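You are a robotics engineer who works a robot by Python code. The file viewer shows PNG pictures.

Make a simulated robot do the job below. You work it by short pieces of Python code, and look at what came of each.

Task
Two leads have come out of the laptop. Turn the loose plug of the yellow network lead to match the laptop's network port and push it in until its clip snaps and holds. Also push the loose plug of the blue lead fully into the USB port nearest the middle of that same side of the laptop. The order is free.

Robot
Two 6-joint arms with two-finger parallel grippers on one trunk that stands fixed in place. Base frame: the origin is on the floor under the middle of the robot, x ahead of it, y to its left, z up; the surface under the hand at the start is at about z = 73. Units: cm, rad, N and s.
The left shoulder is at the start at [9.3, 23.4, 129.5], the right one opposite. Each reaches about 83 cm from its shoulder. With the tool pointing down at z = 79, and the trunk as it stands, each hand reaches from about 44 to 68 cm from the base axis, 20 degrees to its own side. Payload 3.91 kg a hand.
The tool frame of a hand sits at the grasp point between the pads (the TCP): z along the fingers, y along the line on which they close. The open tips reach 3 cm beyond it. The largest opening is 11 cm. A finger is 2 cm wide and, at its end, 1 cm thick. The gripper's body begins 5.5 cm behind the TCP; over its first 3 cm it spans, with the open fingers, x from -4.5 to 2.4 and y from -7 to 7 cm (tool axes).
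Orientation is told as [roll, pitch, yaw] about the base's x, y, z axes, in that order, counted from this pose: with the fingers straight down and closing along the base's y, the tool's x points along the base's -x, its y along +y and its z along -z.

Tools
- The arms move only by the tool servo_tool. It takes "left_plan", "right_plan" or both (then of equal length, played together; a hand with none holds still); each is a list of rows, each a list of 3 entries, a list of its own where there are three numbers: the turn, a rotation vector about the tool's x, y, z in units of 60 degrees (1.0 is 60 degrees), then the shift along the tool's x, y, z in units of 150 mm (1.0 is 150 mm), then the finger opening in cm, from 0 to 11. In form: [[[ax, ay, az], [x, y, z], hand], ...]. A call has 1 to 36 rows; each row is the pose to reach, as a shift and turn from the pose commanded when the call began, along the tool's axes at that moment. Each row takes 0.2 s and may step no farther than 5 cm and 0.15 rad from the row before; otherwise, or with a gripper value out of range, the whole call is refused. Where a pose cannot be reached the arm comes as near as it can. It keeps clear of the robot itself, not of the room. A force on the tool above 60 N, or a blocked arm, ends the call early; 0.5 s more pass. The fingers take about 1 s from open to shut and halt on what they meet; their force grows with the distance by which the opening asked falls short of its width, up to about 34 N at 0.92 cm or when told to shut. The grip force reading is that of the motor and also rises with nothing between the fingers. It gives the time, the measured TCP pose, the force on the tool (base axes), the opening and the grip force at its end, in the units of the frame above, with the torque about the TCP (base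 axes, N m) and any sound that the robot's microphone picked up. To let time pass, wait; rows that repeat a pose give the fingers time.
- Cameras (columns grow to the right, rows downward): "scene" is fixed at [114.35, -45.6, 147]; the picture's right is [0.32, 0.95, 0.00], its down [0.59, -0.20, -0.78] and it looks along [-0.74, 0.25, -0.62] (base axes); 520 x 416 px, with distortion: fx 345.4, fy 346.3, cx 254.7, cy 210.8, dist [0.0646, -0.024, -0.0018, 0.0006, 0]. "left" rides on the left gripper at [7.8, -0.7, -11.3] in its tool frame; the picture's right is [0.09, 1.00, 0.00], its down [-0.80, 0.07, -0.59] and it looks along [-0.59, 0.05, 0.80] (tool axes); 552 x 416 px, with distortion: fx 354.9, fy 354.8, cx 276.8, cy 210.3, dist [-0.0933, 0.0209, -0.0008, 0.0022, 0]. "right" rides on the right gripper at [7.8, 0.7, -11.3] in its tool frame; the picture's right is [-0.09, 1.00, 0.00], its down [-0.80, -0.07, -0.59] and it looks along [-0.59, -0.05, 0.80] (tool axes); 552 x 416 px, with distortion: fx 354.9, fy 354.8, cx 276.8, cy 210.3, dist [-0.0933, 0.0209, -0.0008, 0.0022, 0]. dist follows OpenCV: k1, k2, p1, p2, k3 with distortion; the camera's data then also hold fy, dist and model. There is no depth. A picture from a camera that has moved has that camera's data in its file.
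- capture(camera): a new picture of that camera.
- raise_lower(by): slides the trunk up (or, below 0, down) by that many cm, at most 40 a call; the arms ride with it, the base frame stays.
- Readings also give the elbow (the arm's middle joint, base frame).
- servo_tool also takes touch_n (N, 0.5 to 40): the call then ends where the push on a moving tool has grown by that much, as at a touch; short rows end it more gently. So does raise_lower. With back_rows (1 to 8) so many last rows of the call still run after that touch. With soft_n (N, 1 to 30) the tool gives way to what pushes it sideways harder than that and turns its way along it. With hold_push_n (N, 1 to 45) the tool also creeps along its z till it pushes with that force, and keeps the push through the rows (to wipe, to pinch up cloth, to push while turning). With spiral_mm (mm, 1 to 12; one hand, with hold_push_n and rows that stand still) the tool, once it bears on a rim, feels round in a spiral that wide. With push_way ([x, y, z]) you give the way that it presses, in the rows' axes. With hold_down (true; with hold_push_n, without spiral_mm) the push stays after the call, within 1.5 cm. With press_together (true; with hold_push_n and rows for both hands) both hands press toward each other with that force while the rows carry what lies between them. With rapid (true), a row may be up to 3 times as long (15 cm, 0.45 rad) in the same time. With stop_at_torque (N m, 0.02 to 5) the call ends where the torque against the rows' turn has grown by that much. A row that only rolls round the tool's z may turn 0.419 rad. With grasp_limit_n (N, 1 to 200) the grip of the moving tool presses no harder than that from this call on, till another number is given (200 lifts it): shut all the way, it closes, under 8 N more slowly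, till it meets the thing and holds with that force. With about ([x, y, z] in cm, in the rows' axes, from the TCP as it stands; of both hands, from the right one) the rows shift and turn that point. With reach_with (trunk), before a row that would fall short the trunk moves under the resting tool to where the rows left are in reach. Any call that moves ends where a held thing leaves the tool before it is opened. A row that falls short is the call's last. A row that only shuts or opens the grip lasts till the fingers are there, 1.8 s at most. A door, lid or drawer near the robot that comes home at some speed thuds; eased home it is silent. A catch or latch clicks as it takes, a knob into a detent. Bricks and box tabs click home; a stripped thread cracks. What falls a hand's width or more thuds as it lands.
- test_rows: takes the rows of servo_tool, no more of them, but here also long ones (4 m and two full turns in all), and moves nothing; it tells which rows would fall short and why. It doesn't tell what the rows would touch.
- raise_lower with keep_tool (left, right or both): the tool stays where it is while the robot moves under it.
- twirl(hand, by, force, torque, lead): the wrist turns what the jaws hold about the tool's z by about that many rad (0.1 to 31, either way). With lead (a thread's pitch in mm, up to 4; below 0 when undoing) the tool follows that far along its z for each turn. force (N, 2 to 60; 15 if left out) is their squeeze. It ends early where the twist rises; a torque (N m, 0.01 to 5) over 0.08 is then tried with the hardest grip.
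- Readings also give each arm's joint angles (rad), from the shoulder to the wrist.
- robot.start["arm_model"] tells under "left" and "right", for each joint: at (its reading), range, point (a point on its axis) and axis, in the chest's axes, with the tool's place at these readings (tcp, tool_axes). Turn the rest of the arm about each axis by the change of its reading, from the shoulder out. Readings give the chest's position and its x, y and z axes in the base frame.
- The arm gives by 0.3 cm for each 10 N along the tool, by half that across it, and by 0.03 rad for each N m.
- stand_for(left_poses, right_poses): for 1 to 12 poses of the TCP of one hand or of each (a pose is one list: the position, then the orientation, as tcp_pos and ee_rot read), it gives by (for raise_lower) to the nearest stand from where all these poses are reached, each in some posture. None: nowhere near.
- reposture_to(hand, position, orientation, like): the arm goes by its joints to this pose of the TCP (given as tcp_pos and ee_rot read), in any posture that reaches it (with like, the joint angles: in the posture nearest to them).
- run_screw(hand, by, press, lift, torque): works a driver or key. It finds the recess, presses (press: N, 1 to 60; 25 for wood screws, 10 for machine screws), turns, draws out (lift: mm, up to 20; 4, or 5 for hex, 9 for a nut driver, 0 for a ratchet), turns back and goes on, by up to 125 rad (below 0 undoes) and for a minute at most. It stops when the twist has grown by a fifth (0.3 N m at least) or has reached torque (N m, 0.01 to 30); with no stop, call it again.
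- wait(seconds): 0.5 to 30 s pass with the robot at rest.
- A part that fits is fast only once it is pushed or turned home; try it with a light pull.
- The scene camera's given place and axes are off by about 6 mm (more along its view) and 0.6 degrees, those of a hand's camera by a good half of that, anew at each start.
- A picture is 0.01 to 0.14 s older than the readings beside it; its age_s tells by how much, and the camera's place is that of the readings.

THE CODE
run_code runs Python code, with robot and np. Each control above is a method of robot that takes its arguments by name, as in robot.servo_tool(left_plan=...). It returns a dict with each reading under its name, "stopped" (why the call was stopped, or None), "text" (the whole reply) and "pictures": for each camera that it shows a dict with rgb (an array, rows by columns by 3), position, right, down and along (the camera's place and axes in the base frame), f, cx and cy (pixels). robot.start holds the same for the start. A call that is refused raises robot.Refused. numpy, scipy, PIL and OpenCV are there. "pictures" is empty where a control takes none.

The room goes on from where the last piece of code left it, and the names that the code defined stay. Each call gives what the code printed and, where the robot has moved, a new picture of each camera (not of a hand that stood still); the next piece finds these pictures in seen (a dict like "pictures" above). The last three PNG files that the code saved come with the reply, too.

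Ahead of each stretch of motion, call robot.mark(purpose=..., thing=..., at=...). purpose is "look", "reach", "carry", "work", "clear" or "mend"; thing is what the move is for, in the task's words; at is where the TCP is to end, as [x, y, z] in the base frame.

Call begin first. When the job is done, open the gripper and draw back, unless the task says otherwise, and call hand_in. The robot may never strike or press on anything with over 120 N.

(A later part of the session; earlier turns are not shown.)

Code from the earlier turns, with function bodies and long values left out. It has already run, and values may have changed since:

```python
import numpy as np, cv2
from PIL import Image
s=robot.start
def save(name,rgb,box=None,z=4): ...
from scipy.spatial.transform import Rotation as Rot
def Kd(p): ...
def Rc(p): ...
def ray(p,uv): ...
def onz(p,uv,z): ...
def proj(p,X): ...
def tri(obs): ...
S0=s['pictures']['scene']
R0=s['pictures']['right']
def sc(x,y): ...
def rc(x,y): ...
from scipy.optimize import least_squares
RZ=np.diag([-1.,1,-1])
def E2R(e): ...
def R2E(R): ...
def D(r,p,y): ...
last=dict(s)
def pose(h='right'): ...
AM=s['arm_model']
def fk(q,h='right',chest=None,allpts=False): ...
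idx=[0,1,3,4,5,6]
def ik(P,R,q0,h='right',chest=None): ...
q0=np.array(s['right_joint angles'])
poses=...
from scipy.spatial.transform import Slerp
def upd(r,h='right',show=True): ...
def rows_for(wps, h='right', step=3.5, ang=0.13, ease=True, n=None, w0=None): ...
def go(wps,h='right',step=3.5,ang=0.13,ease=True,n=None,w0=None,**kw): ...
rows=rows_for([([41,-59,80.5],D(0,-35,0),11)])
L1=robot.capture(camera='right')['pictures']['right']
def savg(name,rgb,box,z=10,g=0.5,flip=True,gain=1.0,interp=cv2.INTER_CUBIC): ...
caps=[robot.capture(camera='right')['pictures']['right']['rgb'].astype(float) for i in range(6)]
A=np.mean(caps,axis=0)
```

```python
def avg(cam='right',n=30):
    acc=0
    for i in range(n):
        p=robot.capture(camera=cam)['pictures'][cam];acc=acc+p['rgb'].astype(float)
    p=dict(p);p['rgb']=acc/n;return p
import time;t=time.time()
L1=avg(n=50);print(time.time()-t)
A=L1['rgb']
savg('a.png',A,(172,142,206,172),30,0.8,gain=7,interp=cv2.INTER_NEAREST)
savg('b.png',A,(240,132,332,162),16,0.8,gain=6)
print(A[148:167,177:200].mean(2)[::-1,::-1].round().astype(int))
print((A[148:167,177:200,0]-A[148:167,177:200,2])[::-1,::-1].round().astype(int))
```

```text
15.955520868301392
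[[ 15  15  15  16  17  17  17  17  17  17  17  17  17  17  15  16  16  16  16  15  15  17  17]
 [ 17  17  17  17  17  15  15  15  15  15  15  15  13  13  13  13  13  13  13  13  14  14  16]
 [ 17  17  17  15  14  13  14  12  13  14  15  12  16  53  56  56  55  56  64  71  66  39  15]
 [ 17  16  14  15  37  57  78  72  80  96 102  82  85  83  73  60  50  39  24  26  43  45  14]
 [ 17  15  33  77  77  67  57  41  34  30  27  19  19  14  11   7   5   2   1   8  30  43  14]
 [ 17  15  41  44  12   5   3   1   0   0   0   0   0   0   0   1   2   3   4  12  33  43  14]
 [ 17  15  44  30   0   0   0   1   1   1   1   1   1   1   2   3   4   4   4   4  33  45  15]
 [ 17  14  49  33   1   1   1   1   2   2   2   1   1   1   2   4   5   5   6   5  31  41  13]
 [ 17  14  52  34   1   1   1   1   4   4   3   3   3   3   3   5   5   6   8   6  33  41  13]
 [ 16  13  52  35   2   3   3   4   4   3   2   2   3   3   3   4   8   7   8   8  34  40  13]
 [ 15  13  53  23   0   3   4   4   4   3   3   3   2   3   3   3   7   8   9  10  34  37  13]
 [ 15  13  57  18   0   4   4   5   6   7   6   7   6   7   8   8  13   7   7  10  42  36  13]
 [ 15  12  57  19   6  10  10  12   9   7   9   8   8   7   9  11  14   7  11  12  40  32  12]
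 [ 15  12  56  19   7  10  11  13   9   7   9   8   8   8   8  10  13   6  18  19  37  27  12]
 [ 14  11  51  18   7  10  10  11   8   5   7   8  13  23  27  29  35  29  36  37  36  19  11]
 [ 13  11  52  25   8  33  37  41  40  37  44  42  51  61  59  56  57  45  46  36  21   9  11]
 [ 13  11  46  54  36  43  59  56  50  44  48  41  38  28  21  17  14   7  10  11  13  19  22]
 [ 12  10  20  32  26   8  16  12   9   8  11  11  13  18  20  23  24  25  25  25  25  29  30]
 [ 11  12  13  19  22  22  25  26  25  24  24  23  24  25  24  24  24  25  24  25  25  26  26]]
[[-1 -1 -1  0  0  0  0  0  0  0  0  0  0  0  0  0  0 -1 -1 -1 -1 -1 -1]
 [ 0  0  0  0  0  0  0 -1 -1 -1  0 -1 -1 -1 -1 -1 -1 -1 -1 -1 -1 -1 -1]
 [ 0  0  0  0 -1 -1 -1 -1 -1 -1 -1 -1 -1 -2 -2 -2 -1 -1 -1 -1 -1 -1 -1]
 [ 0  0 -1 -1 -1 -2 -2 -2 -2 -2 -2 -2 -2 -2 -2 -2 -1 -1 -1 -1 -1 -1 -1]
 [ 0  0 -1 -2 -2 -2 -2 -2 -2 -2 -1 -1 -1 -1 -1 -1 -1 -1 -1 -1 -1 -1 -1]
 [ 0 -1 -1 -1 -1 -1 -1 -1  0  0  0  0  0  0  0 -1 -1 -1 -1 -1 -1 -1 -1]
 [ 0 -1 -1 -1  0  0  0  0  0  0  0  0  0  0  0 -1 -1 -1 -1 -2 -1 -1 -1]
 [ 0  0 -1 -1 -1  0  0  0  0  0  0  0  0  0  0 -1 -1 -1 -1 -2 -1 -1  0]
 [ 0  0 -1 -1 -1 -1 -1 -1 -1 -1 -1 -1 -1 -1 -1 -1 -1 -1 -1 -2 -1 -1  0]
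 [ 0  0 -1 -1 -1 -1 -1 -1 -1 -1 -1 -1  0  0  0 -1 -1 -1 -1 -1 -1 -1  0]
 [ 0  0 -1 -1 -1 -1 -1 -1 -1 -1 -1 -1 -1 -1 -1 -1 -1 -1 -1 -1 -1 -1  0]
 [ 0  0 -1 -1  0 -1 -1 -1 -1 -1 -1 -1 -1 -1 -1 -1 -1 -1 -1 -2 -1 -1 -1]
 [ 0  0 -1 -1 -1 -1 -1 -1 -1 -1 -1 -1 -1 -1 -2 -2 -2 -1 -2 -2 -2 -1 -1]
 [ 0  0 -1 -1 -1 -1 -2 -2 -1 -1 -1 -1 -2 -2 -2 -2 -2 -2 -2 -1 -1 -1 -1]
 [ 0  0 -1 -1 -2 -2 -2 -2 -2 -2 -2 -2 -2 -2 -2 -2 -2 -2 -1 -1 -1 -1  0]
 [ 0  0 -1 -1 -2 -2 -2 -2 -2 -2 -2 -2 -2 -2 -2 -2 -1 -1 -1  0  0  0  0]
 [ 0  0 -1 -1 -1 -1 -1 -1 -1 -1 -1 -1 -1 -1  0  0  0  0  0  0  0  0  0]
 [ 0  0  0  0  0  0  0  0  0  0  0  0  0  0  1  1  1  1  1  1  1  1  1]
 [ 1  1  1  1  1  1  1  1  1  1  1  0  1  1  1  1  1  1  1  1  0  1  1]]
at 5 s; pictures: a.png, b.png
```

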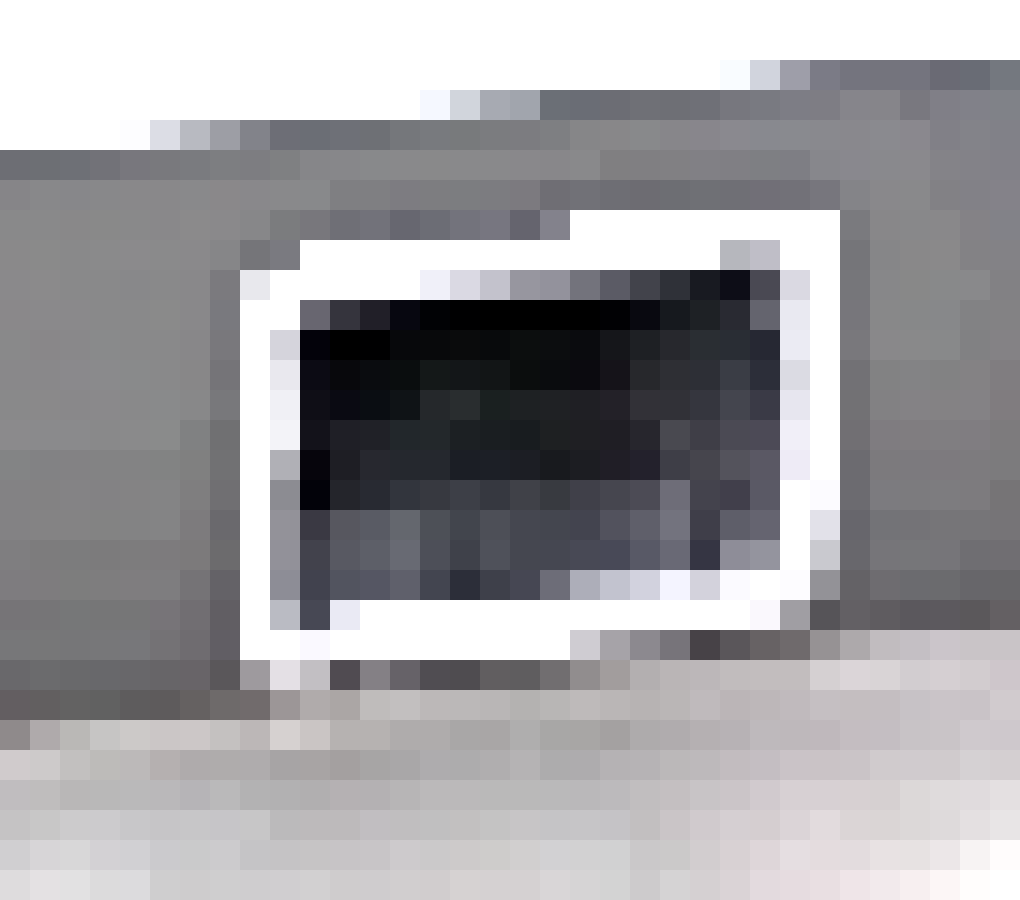

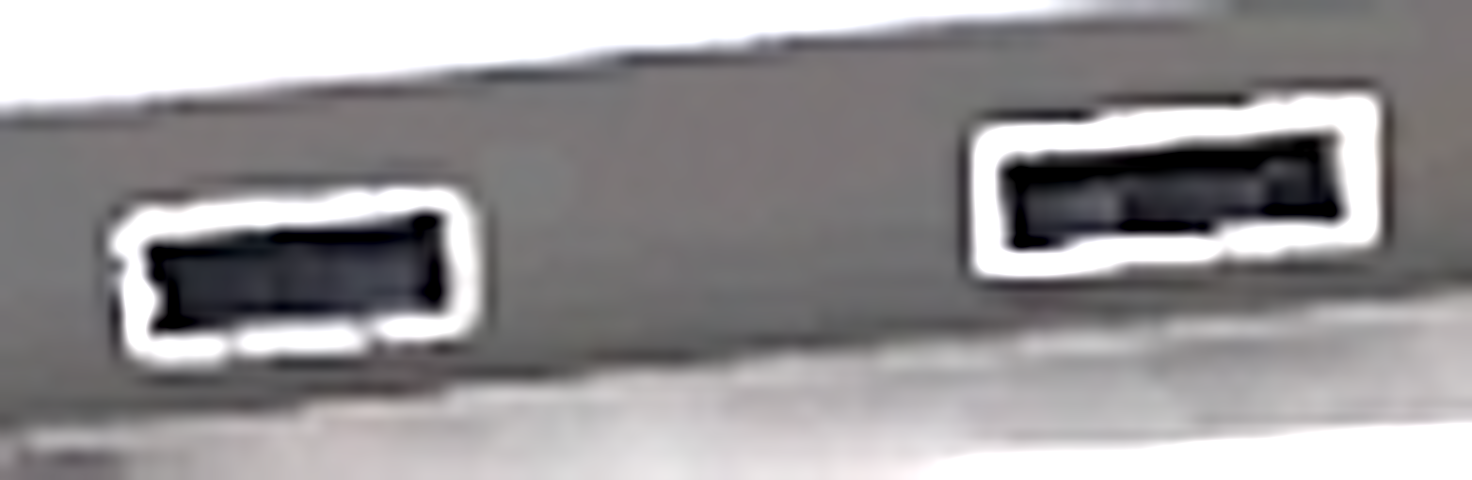

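```python
def c3(x,y): return ((x+.5)/3-.5,(y+.5)/3-.5)
for n,a,b in [('top corner',c3(1565,418),rc(893,718)),('bot corner',c3(1482,365),rc(845,703)),('key corner',c3(1100,499),rc(606,810)),('lever rear',c3(549,204),rc(226,533)),('nose top L',c3(458,48),rc(188,452))]:
    print(n,tri([(L1,a),(R0,b)]))
savg('a.png',L1['rgb'],(440,105,540,160),14,0.6,flip=False,gain=1.5)
savg('b.png',R0['rgb'],(150,165,280,240),11,0.6,flip=False,gain=1.5)
savg('c.png',L1['rgb'],(210,155,380,215),9,0.6,flip=False,gain=1.5)
```

```text
top corner (array([ 48.447, -43.508,  74.805]), [array([ 1.3, -1.3]), array([-0.4,  0.7])])
bot corner (array([ 48.456, -45.064,  73.478]), [array([ 0.1, -0.1]), array([-0. ,  0.1])])
key corner (array([ 50.87 , -53.217,  74.982]), [array([-0.4,  0.4]), array([ 0.2, -0.2])])
lever rear (array([ 40.292, -62.711,  74.461]), [array([ 0.7, -0.6]), array([-0.3,  0.2])])
nose top L (array([ 37.869, -63.176,  73.982]), [array([ 0.5, -0.5]), array([-0.2,  0.1])])
at 5 s; pictures: a.png, b.png, c.png
```

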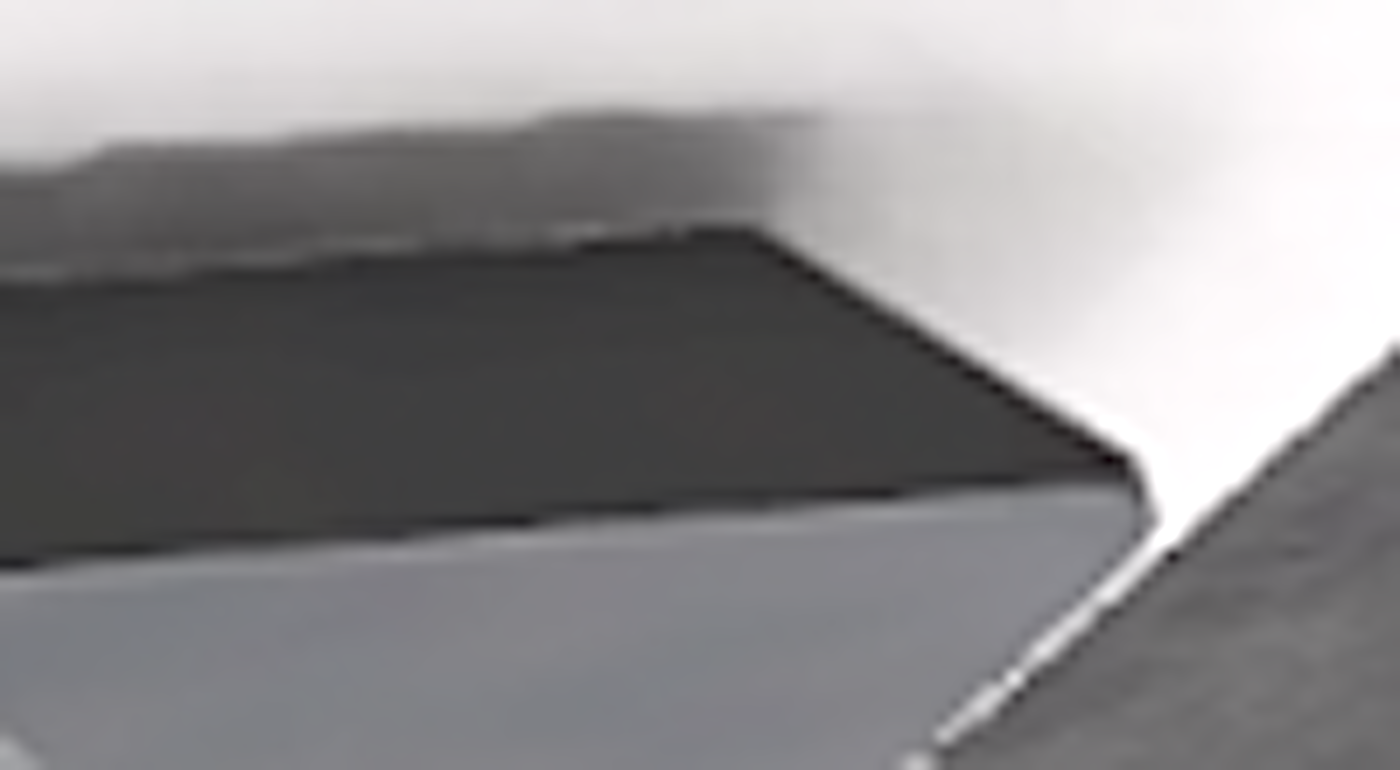

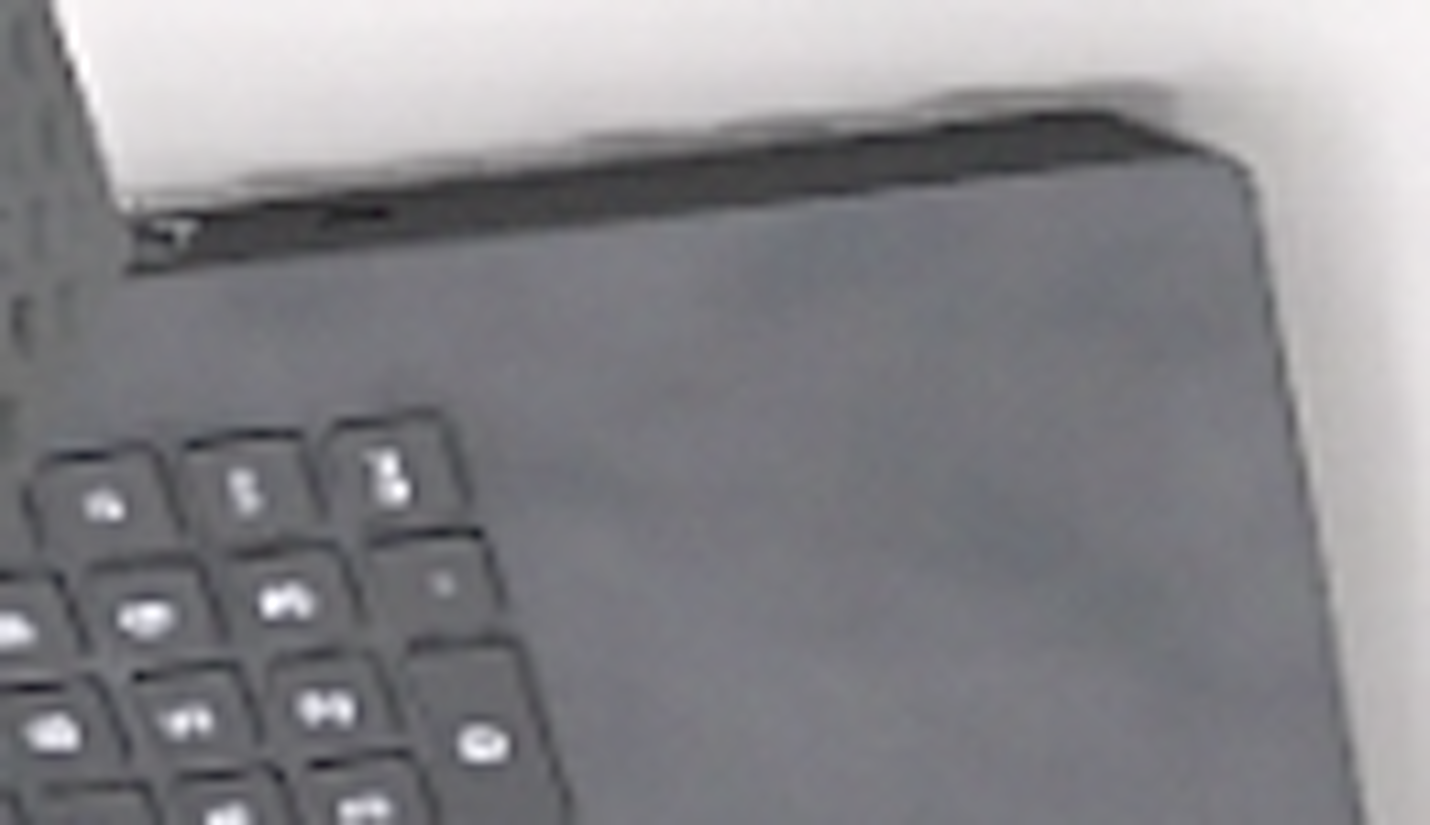

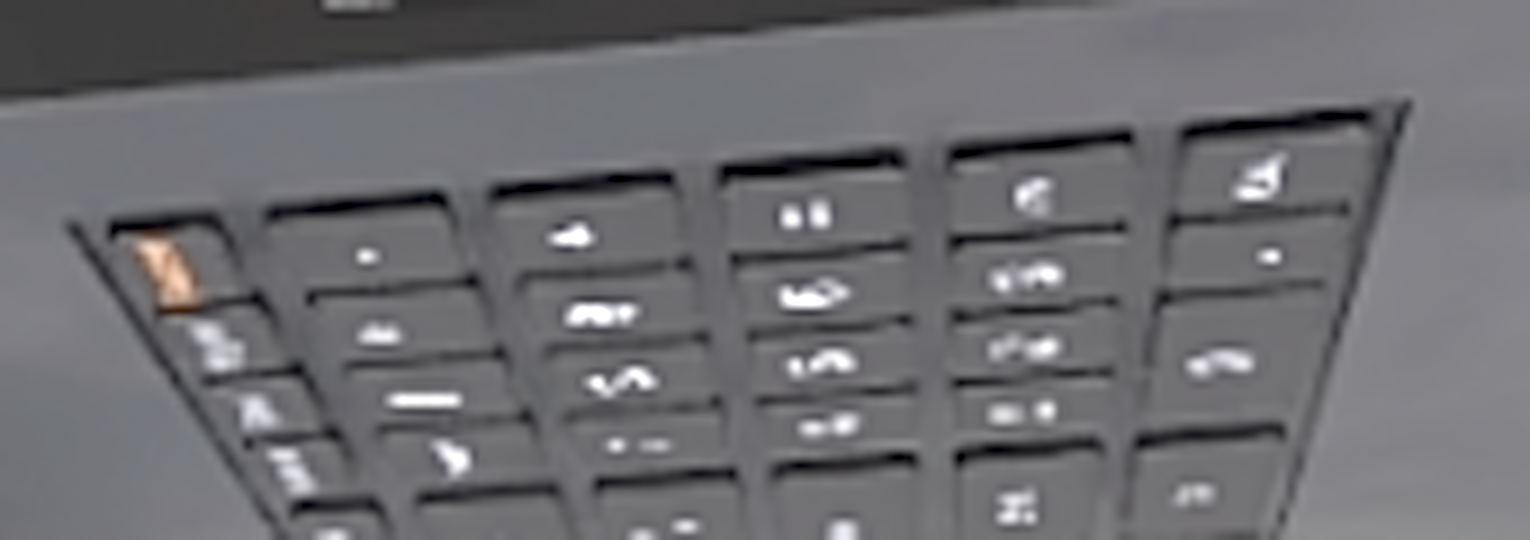

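```python
def cz(x,y,x0,y0,z): return (x0+(x+.5)/z-.5,y0+(y+.5)/z-.5)
pairs=[('dot',cz(1270,256,210,155,9),cz(442,583,150,165,11)),('0',cz(1220,362,210,155,9),cz(483,744,150,165,11)),('3',cz(1026,276,210,155,9),cz(287,602,150,165,11)),('2',cz(1024,348,210,155,9),cz(326,708,150,165,11)),('6',cz(813,294,210,155,9),cz(146,619,150,165,11)),('5',cz(821,363,210,155,9),cz(187,720,150,165,11)),('botc',cz(752,226,440,105,14),cz(1112,108,150,165,11)),('topc',cz(1140,478,440,105,14),cz(1215,152,150,165,11)),('usbc',(356.7,140.6),cz(357,214,150,165,11))]
for n,a,b in pairs: print(n,tri([(L1,a),(R0,b)]))
def edge_rows(p,cols,r0,r1,fn=None):
    g=p['rgb'].mean(2);out=[]
    for c in cols:
        a,b=int(r0(c)),int(r1(c));d=np.diff(g[a:b+1,c]);k=np.argmax(d);lo=max(k-1,0);w=np.clip(d[lo:k+2],0,None)
        out.append((c,a+.5+(w*np.arange(lo,lo+len(w))).sum()/w.sum()))
    return np.array(out)
cols=[c for c in range(165,515,3) if not 392<c<440]
e=edge_rows(L1,cols,lambda c:np.interp(c,[160,520],[172,139])-3,lambda c:np.interp(c,[160,520],[172,139])+4)
for z in (74.8,75.0):
    P=np.array([onz(L1,uv,z) for uv in e]);f=np.polyfit(P[:,1],P[:,0],1);print(z,f,np.degrees(np.arctan(f[0])),np.std(np.polyval(f,P[:,1])-P[:,0]),np.polyval(f,-55))
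e0=edge_rows(R0,range(164,256,2),lambda c:np.interp(c,[162,258],[189.5,178.5])-2,lambda c:np.interp(c,[162,258],[189.5,178.5])+3)
for z in (74.8,75.0):
    P0=np.array([onz(R0,uv,z) for uv in e0]);f0=np.polyfit(P0[:,1],P0[:,0],1);print(z,f0,np.degrees(np.arctan(f0[0])),np.polyval(f0,-55))
P=np.array([onz(L1,uv,74.9) for uv in e]);fside=np.polyfit(P[:,1],P[:,0],1)
def onside(p,uv,f=None):
    f=fside if f is None else f
    o,v=ray(p,uv);t=(f[0]*o[1]+f[1]-o[0])/(v[0]-f[0]*v[1]);return o+t*v
for n,pts in [('rj',[(178.5,163.6),(196.6,162.2),(196.9,149.9),(179,151.6)]),('p2',[cz(1456-x-16,480-y,240,132,16) for x,y in [(1360-16,110),(990-16,143),(990-16,262),(1360-16,228)]]),('p3',[cz(1472-x,480-y,240,132,16) for x,y in [(455,200),(130,228),(140,350),(465,322)]])]:
    Q=np.array([onside(L1,uv) for uv in pts]);print(n,Q,Q.mean(0))
print('usbc',onside(L1,(350,141)),onside(L1,(363,140)))
```

```text
dot (array([ 53.284, -53.981,  75.156]), [array([ 0.1, -0.1]), array([-0.1,  0. ])])
0 (array([ 55.923, -54.092,  75.094]), [array([ 0.1, -0.1]), array([-0.1,  0.1])])
3 (array([ 53.436, -56.011,  75.12 ]), [array([ 0.1, -0.1]), array([-0.1,  0.1])])
2 (array([ 55.134, -55.941,  75.13 ]), [array([ 0.1, -0. ]), array([-0.,  0.])])
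6 (array([ 53.518, -57.833,  75.133]), [array([-0.1,  0.1]), array([ 0.1, -0.1])])
5 (array([ 55.163, -57.768,  75.136]), [array([-0.1,  0.1]), array([ 0., -0.])])
botc (array([ 48.354, -45.104,  73.453]), [array([ 0.6, -0.6]), array([-0.2,  0.3])])
topc (array([ 48.148, -43.803,  74.979]), [array([ 0.6, -0.6]), array([-0.2,  0.3])])
usbc (array([ 48.5  , -54.082,  74.208]), [array([ 0.2, -0.2]), array([-0.1,  0.1])])
74.8 [-0.039 46.903] -2.2442285915183655 0.013190107948436577 49.05866790167166
75.0 [-0.039 46.505] -2.244228591518373 0.012938628292603685 48.66001089685607
74.8 [-0.038 46.57 ] -2.1845334754402455 48.66822555555407
75.0 [-0.038 46.451] -2.18453347544031 48.54904211979373
rj [[ 49.288 -65.926  74.48 ]
 [ 49.238 -64.656  74.513]
 [ 49.238 -64.663  73.587]
 [ 49.288 -65.934  73.571]] [ 49.263 -65.295  74.038]
p2 [[ 49.107 -61.32   74.315]
 [ 49.047 -59.781  74.328]
 [ 49.046 -59.758  73.779]
 [ 49.107 -61.31   73.767]] [ 49.077 -60.542  74.047]
p3 [[ 48.958 -57.521  74.306]
 [ 48.907 -56.205  74.315]
 [ 48.906 -56.194  73.754]
 [ 48.958 -57.521  73.742]] [ 48.932 -56.861  74.029]
usbc [ 48.838 -54.461  74.034] [ 48.805 -53.625  74.045]
at 5 s; pictures: none, as the robot has not moved
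```

```python
def r10(x,y): return cz(x,y,70,60,10)
for n,uv,z in [('shell tip A',r10(808,150),73.7),('shell tip B',r10(835,255),73.7),('shell root A',r10(712,160),73.7),('shell root B',r10(742,272),73.7),('body sh A',r10(578,158),73.7),('body sh B',r10(605,297),73.7),('relief end',r10(465,240),73.5),('relief start',r10(540,235),73.5)]:
    print(n,onz(R0,uv,z))
def l10(x,y): return cz(1000-x,1050-y,125,0,10)
print('yellow')
for n,a,b in [('nose fl',l10(728,893),r10(165,540)),('nose fr',l10(437,928),r10(245,520)),('nose rl',l10(618,682),r10(196,615)),('nose rr',l10(358,708),r10(275,602)),('lever rl',l10(467,362),r10(245,738)),('lever rr',l10(343,372),r10(283,733)),('relief end',l10(305,335),r10(335,820))]:
    print(n,tri([(L1,a),(R0,b)]))
print('screen',[onside(S0,uv) for uv in (sc(310,692),sc(300,675),sc(150,555),sc(0,437))])
# fingertips in tool frame
Pt,Rt=pose()
def totool(p,uv,y,P=None,R=None):
    P=Pt if P is None else P;R=Rt if R is None else R
    o,v=ray(p,uv);o=R.T@(o-P);v=R.T@v;return o+v*(y-o[1])/v[1]
savg('a.png',L1['rgb'],(90,140,180,260),9,0.7,flip=False)
savg('b.png',L1['rgb'],(385,120,475,250),9,0.7,flip=False)
for uv in [c3(452,457),c3(486,562)]: print(totool(L1,uv,-5.485))
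for uv in [c3(1199,397),c3(1186,510)]: print(totool(L1,uv,5.485))
q=np.array(last['right_joint angles'])
for dz in (4,0,-5):
  ch=np.array(last['chest position'])+[0,0,dz];print('dz',dz)
  for n,P,e,qq in [('grB',[35.2,-58.4,76],(0,-25,92),[0,1,0,1.2,1.4,-1.6,-2]),('insB',[46,-57,77],(0,-25,2),q),('grYrev15',[41,-62.8,76],(0,15,5),q),('grYrev25',[41.6,-62.8,76],(0,25,5),q),('grYrev35',[42,-62.8,76],(0,35,5),q),('insYrev',[46.5,-65.3,77],(0,25,-178),[0,1,0,1.2,1.4,-1,2.6])]:
    x,er=ik(np.array(P,float),D(*e),qq,chest=ch);print('  ',n,x,round(er,2))
```

```text
shell tip A [ 34.531 -54.411  73.7  ]
shell tip B [ 35.696 -54.427  73.7  ]
shell root A [ 34.515 -55.513  73.7  ]
shell root B [ 35.764 -55.536  73.7  ]
body sh A [ 34.319 -57.012  73.7  ]
body sh B [ 35.862 -57.188  73.7  ]
relief end [ 35.099 -58.687  73.5  ]
relief start [ 35.146 -57.805  73.5  ]
yellow
nose fl (array([ 37.982, -63.296,  73.87 ]), [array([-0.5,  0.5]), array([ 0.2, -0.1])])
nose fr (array([ 37.763, -62.061,  74.147]), [array([-0.6,  0.7]), array([ 0.2, -0.2])])
nose rl (array([ 38.855, -63.153,  74.089]), [array([-0.4,  0.4]), array([ 0.2, -0.1])])
nose rr (array([ 38.759, -62.043,  74.221]), [array([-0.4,  0.4]), array([ 0.2, -0.1])])
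lever rl (array([ 40.303, -62.95 ,  74.48 ]), [array([ 0.2, -0.2]), array([-0.1,  0.1])])
lever rr (array([ 40.258, -62.393,  74.551]), [array([-0.,  0.]), array([ 0., -0.])])
relief end (array([ 41.886, -62.782,  73.388]), [array([-0.9,  0.8]), array([ 0.4, -0.3])])
screen [array([ 49.432, -69.604,  75.43 ]), array([ 49.434, -69.669,  77.128]), array([ 49.583, -73.461,  89.397]), array([ 49.703, -76.536,  99.195])]
[ 1.293 -5.485  2.627]
[-0.545 -5.485  2.637]
[0.99  5.485 3.257]
[-0.918  5.485  3.238]
dz 4
   grB [ 0.067  0.955  0.     0.969  1.386 -1.526 -2.152] 0.0
   insB [ 0.012  0.874  0.     1.321  0.999 -0.999 -0.265] 0.0
   grYrev15 [ 0.379  0.821  0.     0.786  0.648 -1.606 -0.543] 0.0
   grYrev25 [ 0.587  0.759  0.     0.454  0.424 -1.626 -0.637] 0.0
   grYrev35 [ 0.771  0.715  0.     0.123  0.219 -1.553 -0.678] 1.35
   insYrev [ 0.151  0.932  0.     0.943  1.207 -0.969  2.535] 0.0
dz 0
   grB [ 0.016  1.038  0.     1.1    1.472 -1.551 -2.061] 0.0
   insB [-0.011  0.959  0.     1.428  1.04  -1.047 -0.179] 0.0
   grYrev15 [ 0.343  0.881  0.     0.936  0.712 -1.715 -0.486] 0.0
   grYrev25 [ 0.51   0.812  0.     0.696  0.494 -1.793 -0.579] 0.0
   grYrev35 [ 0.821  0.747  0.     0.123  0.2   -1.647 -0.702] 0.05
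   insYrev [ 0.109  1.009  0.     1.073  1.23  -1.019  2.637] 0.0
dz -5
   grB [-0.034  1.151  0.     1.225  1.59  -1.565 -1.97 ] 0.0
   insB [-0.031  1.077  0.     1.534  1.113 -1.089 -0.084] 0.0
   grYrev15 [ 0.326  0.959  0.     1.072  0.796 -1.826 -0.425] 0.0
   grYrev25 [ 0.477  0.879  0.     0.875  0.569 -1.942 -0.529] 0.0
   grYrev35 [ 0.639  0.808  0.     0.607  0.323 -1.97  -0.64 ] 0.0
   insYrev [ 0.073  1.112  0.     1.196  1.285 -1.068  2.738] 0.0
at 5 s; pictures: a.png, b.png
```

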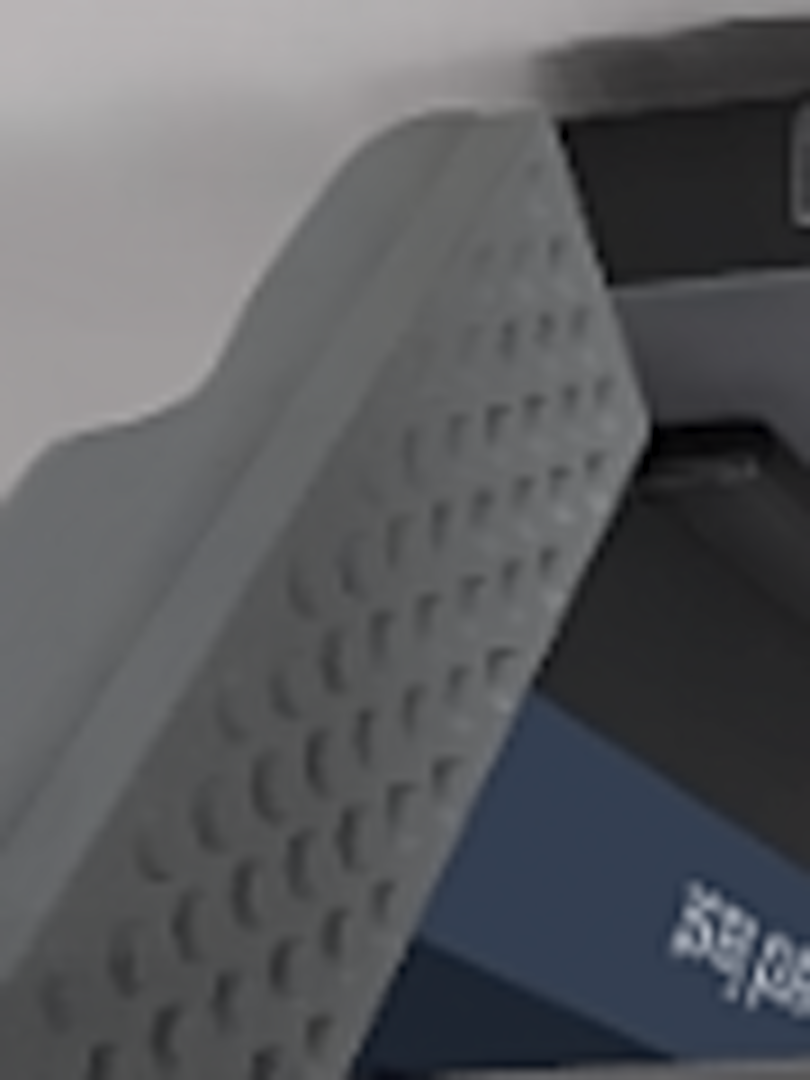

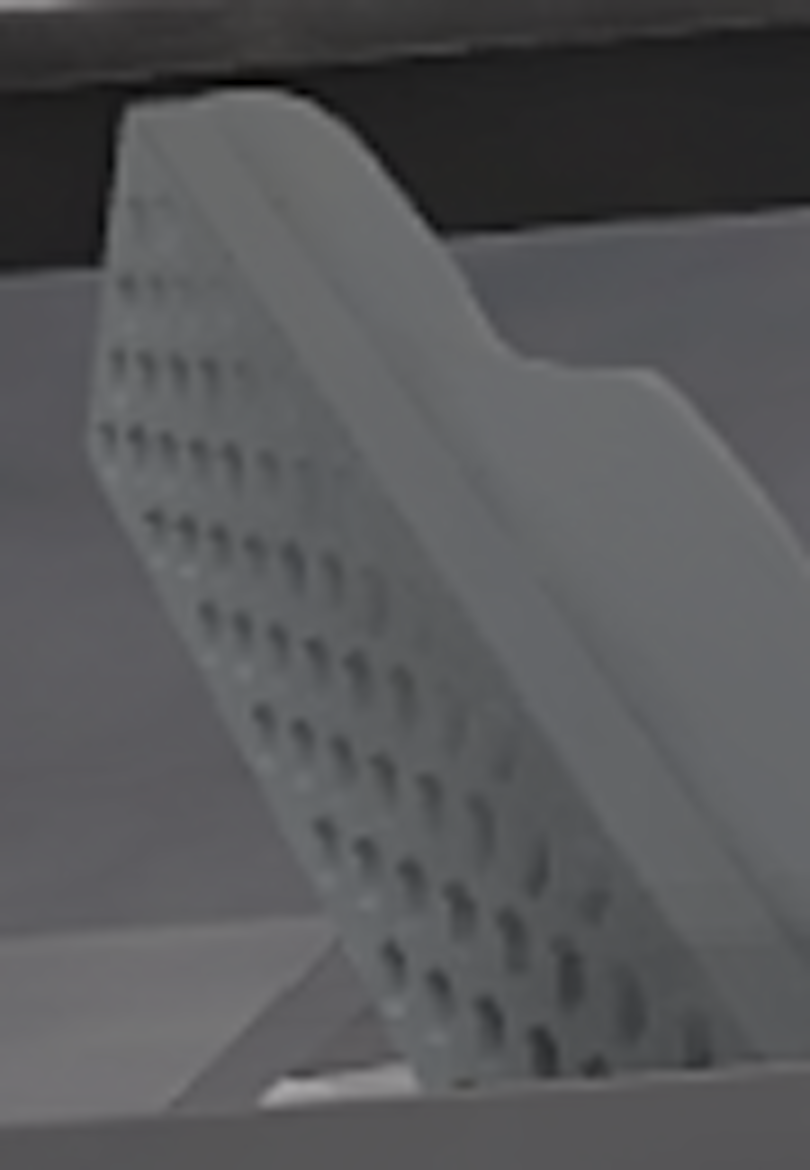

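```python
for uv in [rc(330,412),rc(375,415),rc(420,424),rc(330,198),rc(375,187),rc(420,180)]: print(onz(R0,uv,73.35))
def tcp_for(tip,R): return np.array(tip,float)-3.0*R[:,2]
RgB=D(0,-15,90.5)
tipB=np.array([35.12,-56.7,73.45])
pre=tcp_for(tipB+[0,-0.5,3.0],RgB)
robot.mark(purpose='reach',thing='loose plug of the blue lead',at=list(pre))
rows=rows_for([([38,-58.5,81.5],D(0,-25,45),6),(pre,RgB,2.6)])
print(len(rows),robot.test_rows(right_plan=rows)['text'])
upd(robot.servo_tool(right_plan=rows))
B1=avg(n=6);B1['pose']=pose()
save('a.png',B1['rgb'].astype(np.uint8),(150,20,400,260),5)
```

```text
[ 37.374 -58.777  73.35 ]
[ 37.611 -57.467  73.35 ]
[ 38.022 -56.216  73.35 ]
[ 31.616 -56.873  73.35 ]
[ 31.491 -55.561  73.35 ]
[ 31.463 -54.294  73.35 ]
15 every row is in reach
t 8.7 stopped None | pos [34.87, -57.92, 79.37] rot [  0.2 -15.2  90.6] F [-0.8, 0.1, -0.4] M [-0.01, 0.0, -0.01] w 3.08 g 0.0 q [-0.124, 1.161, 0.0, 1.403, 1.447, -1.442, -1.81]
    ["right joints allow a turn about the tool's z of: [4.712, -1.047]"]
at 9 s; pictures: scene, right, a.png
```

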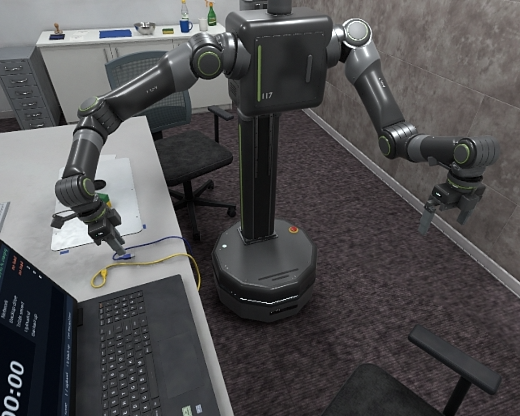

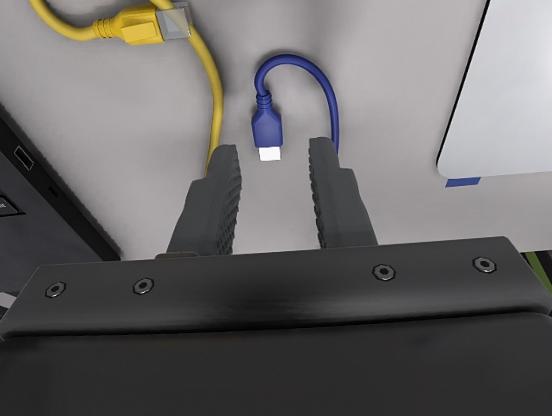

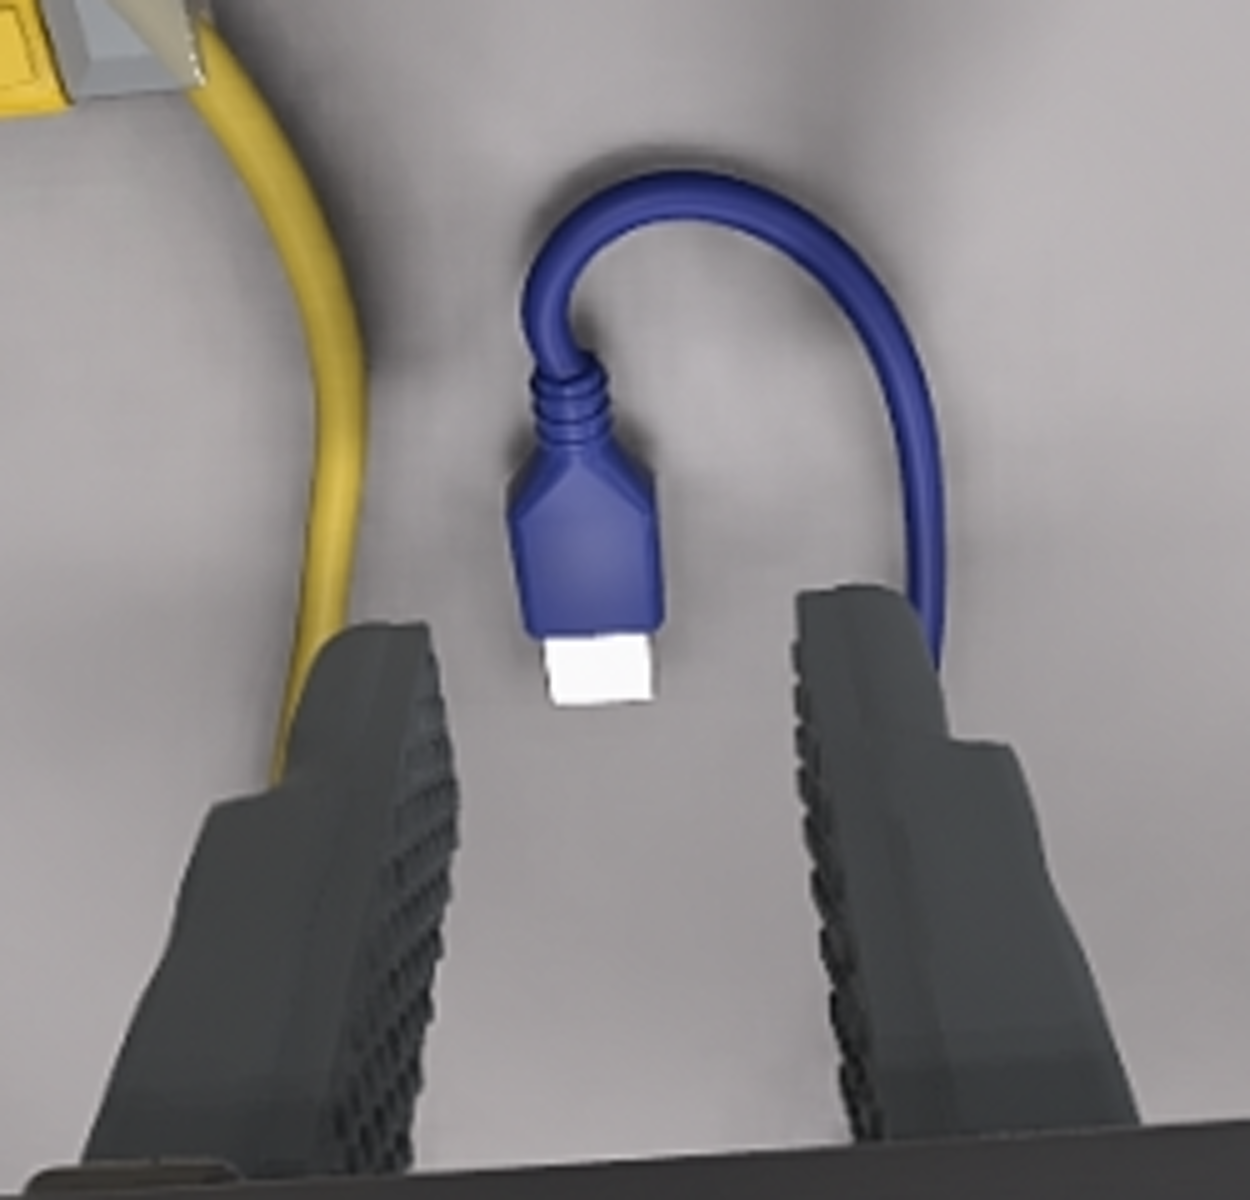

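```python
r=robot.capture(camera='right');print(r['text']);print({k:v for k,v in r['pictures']['right'].items() if k!='rgb'})
savg('a.png',B1['rgb'],(85,0,205,55),12,0.9,flip=False)
savg('b.png',B1['rgb'],(0,135,75,225),13,0.6,flip=False,gain=1.5)
savg('c.png',B1['rgb'],(225,80,325,200),10,0.9,flip=False)
```

```text
taken
{'position': array([ 34.5 , -68.43,  88.27]), 'right': array([-0.997,  0.074,  0.026]), 'down': array([0.066, 0.617, 0.784]), 'along': array([ 0.042,  0.783, -0.62 ]), 'f': 354.9, 'cx': 276.8, 'cy': 210.3, 'fy': 354.8, 'dist': array([-0.093,  0.021, -0.001,  0.002,  0.   ]), 'model': 'radial', 'age_s': 0.028}
at 9 s; pictures: a.png, b.png, c.png
```

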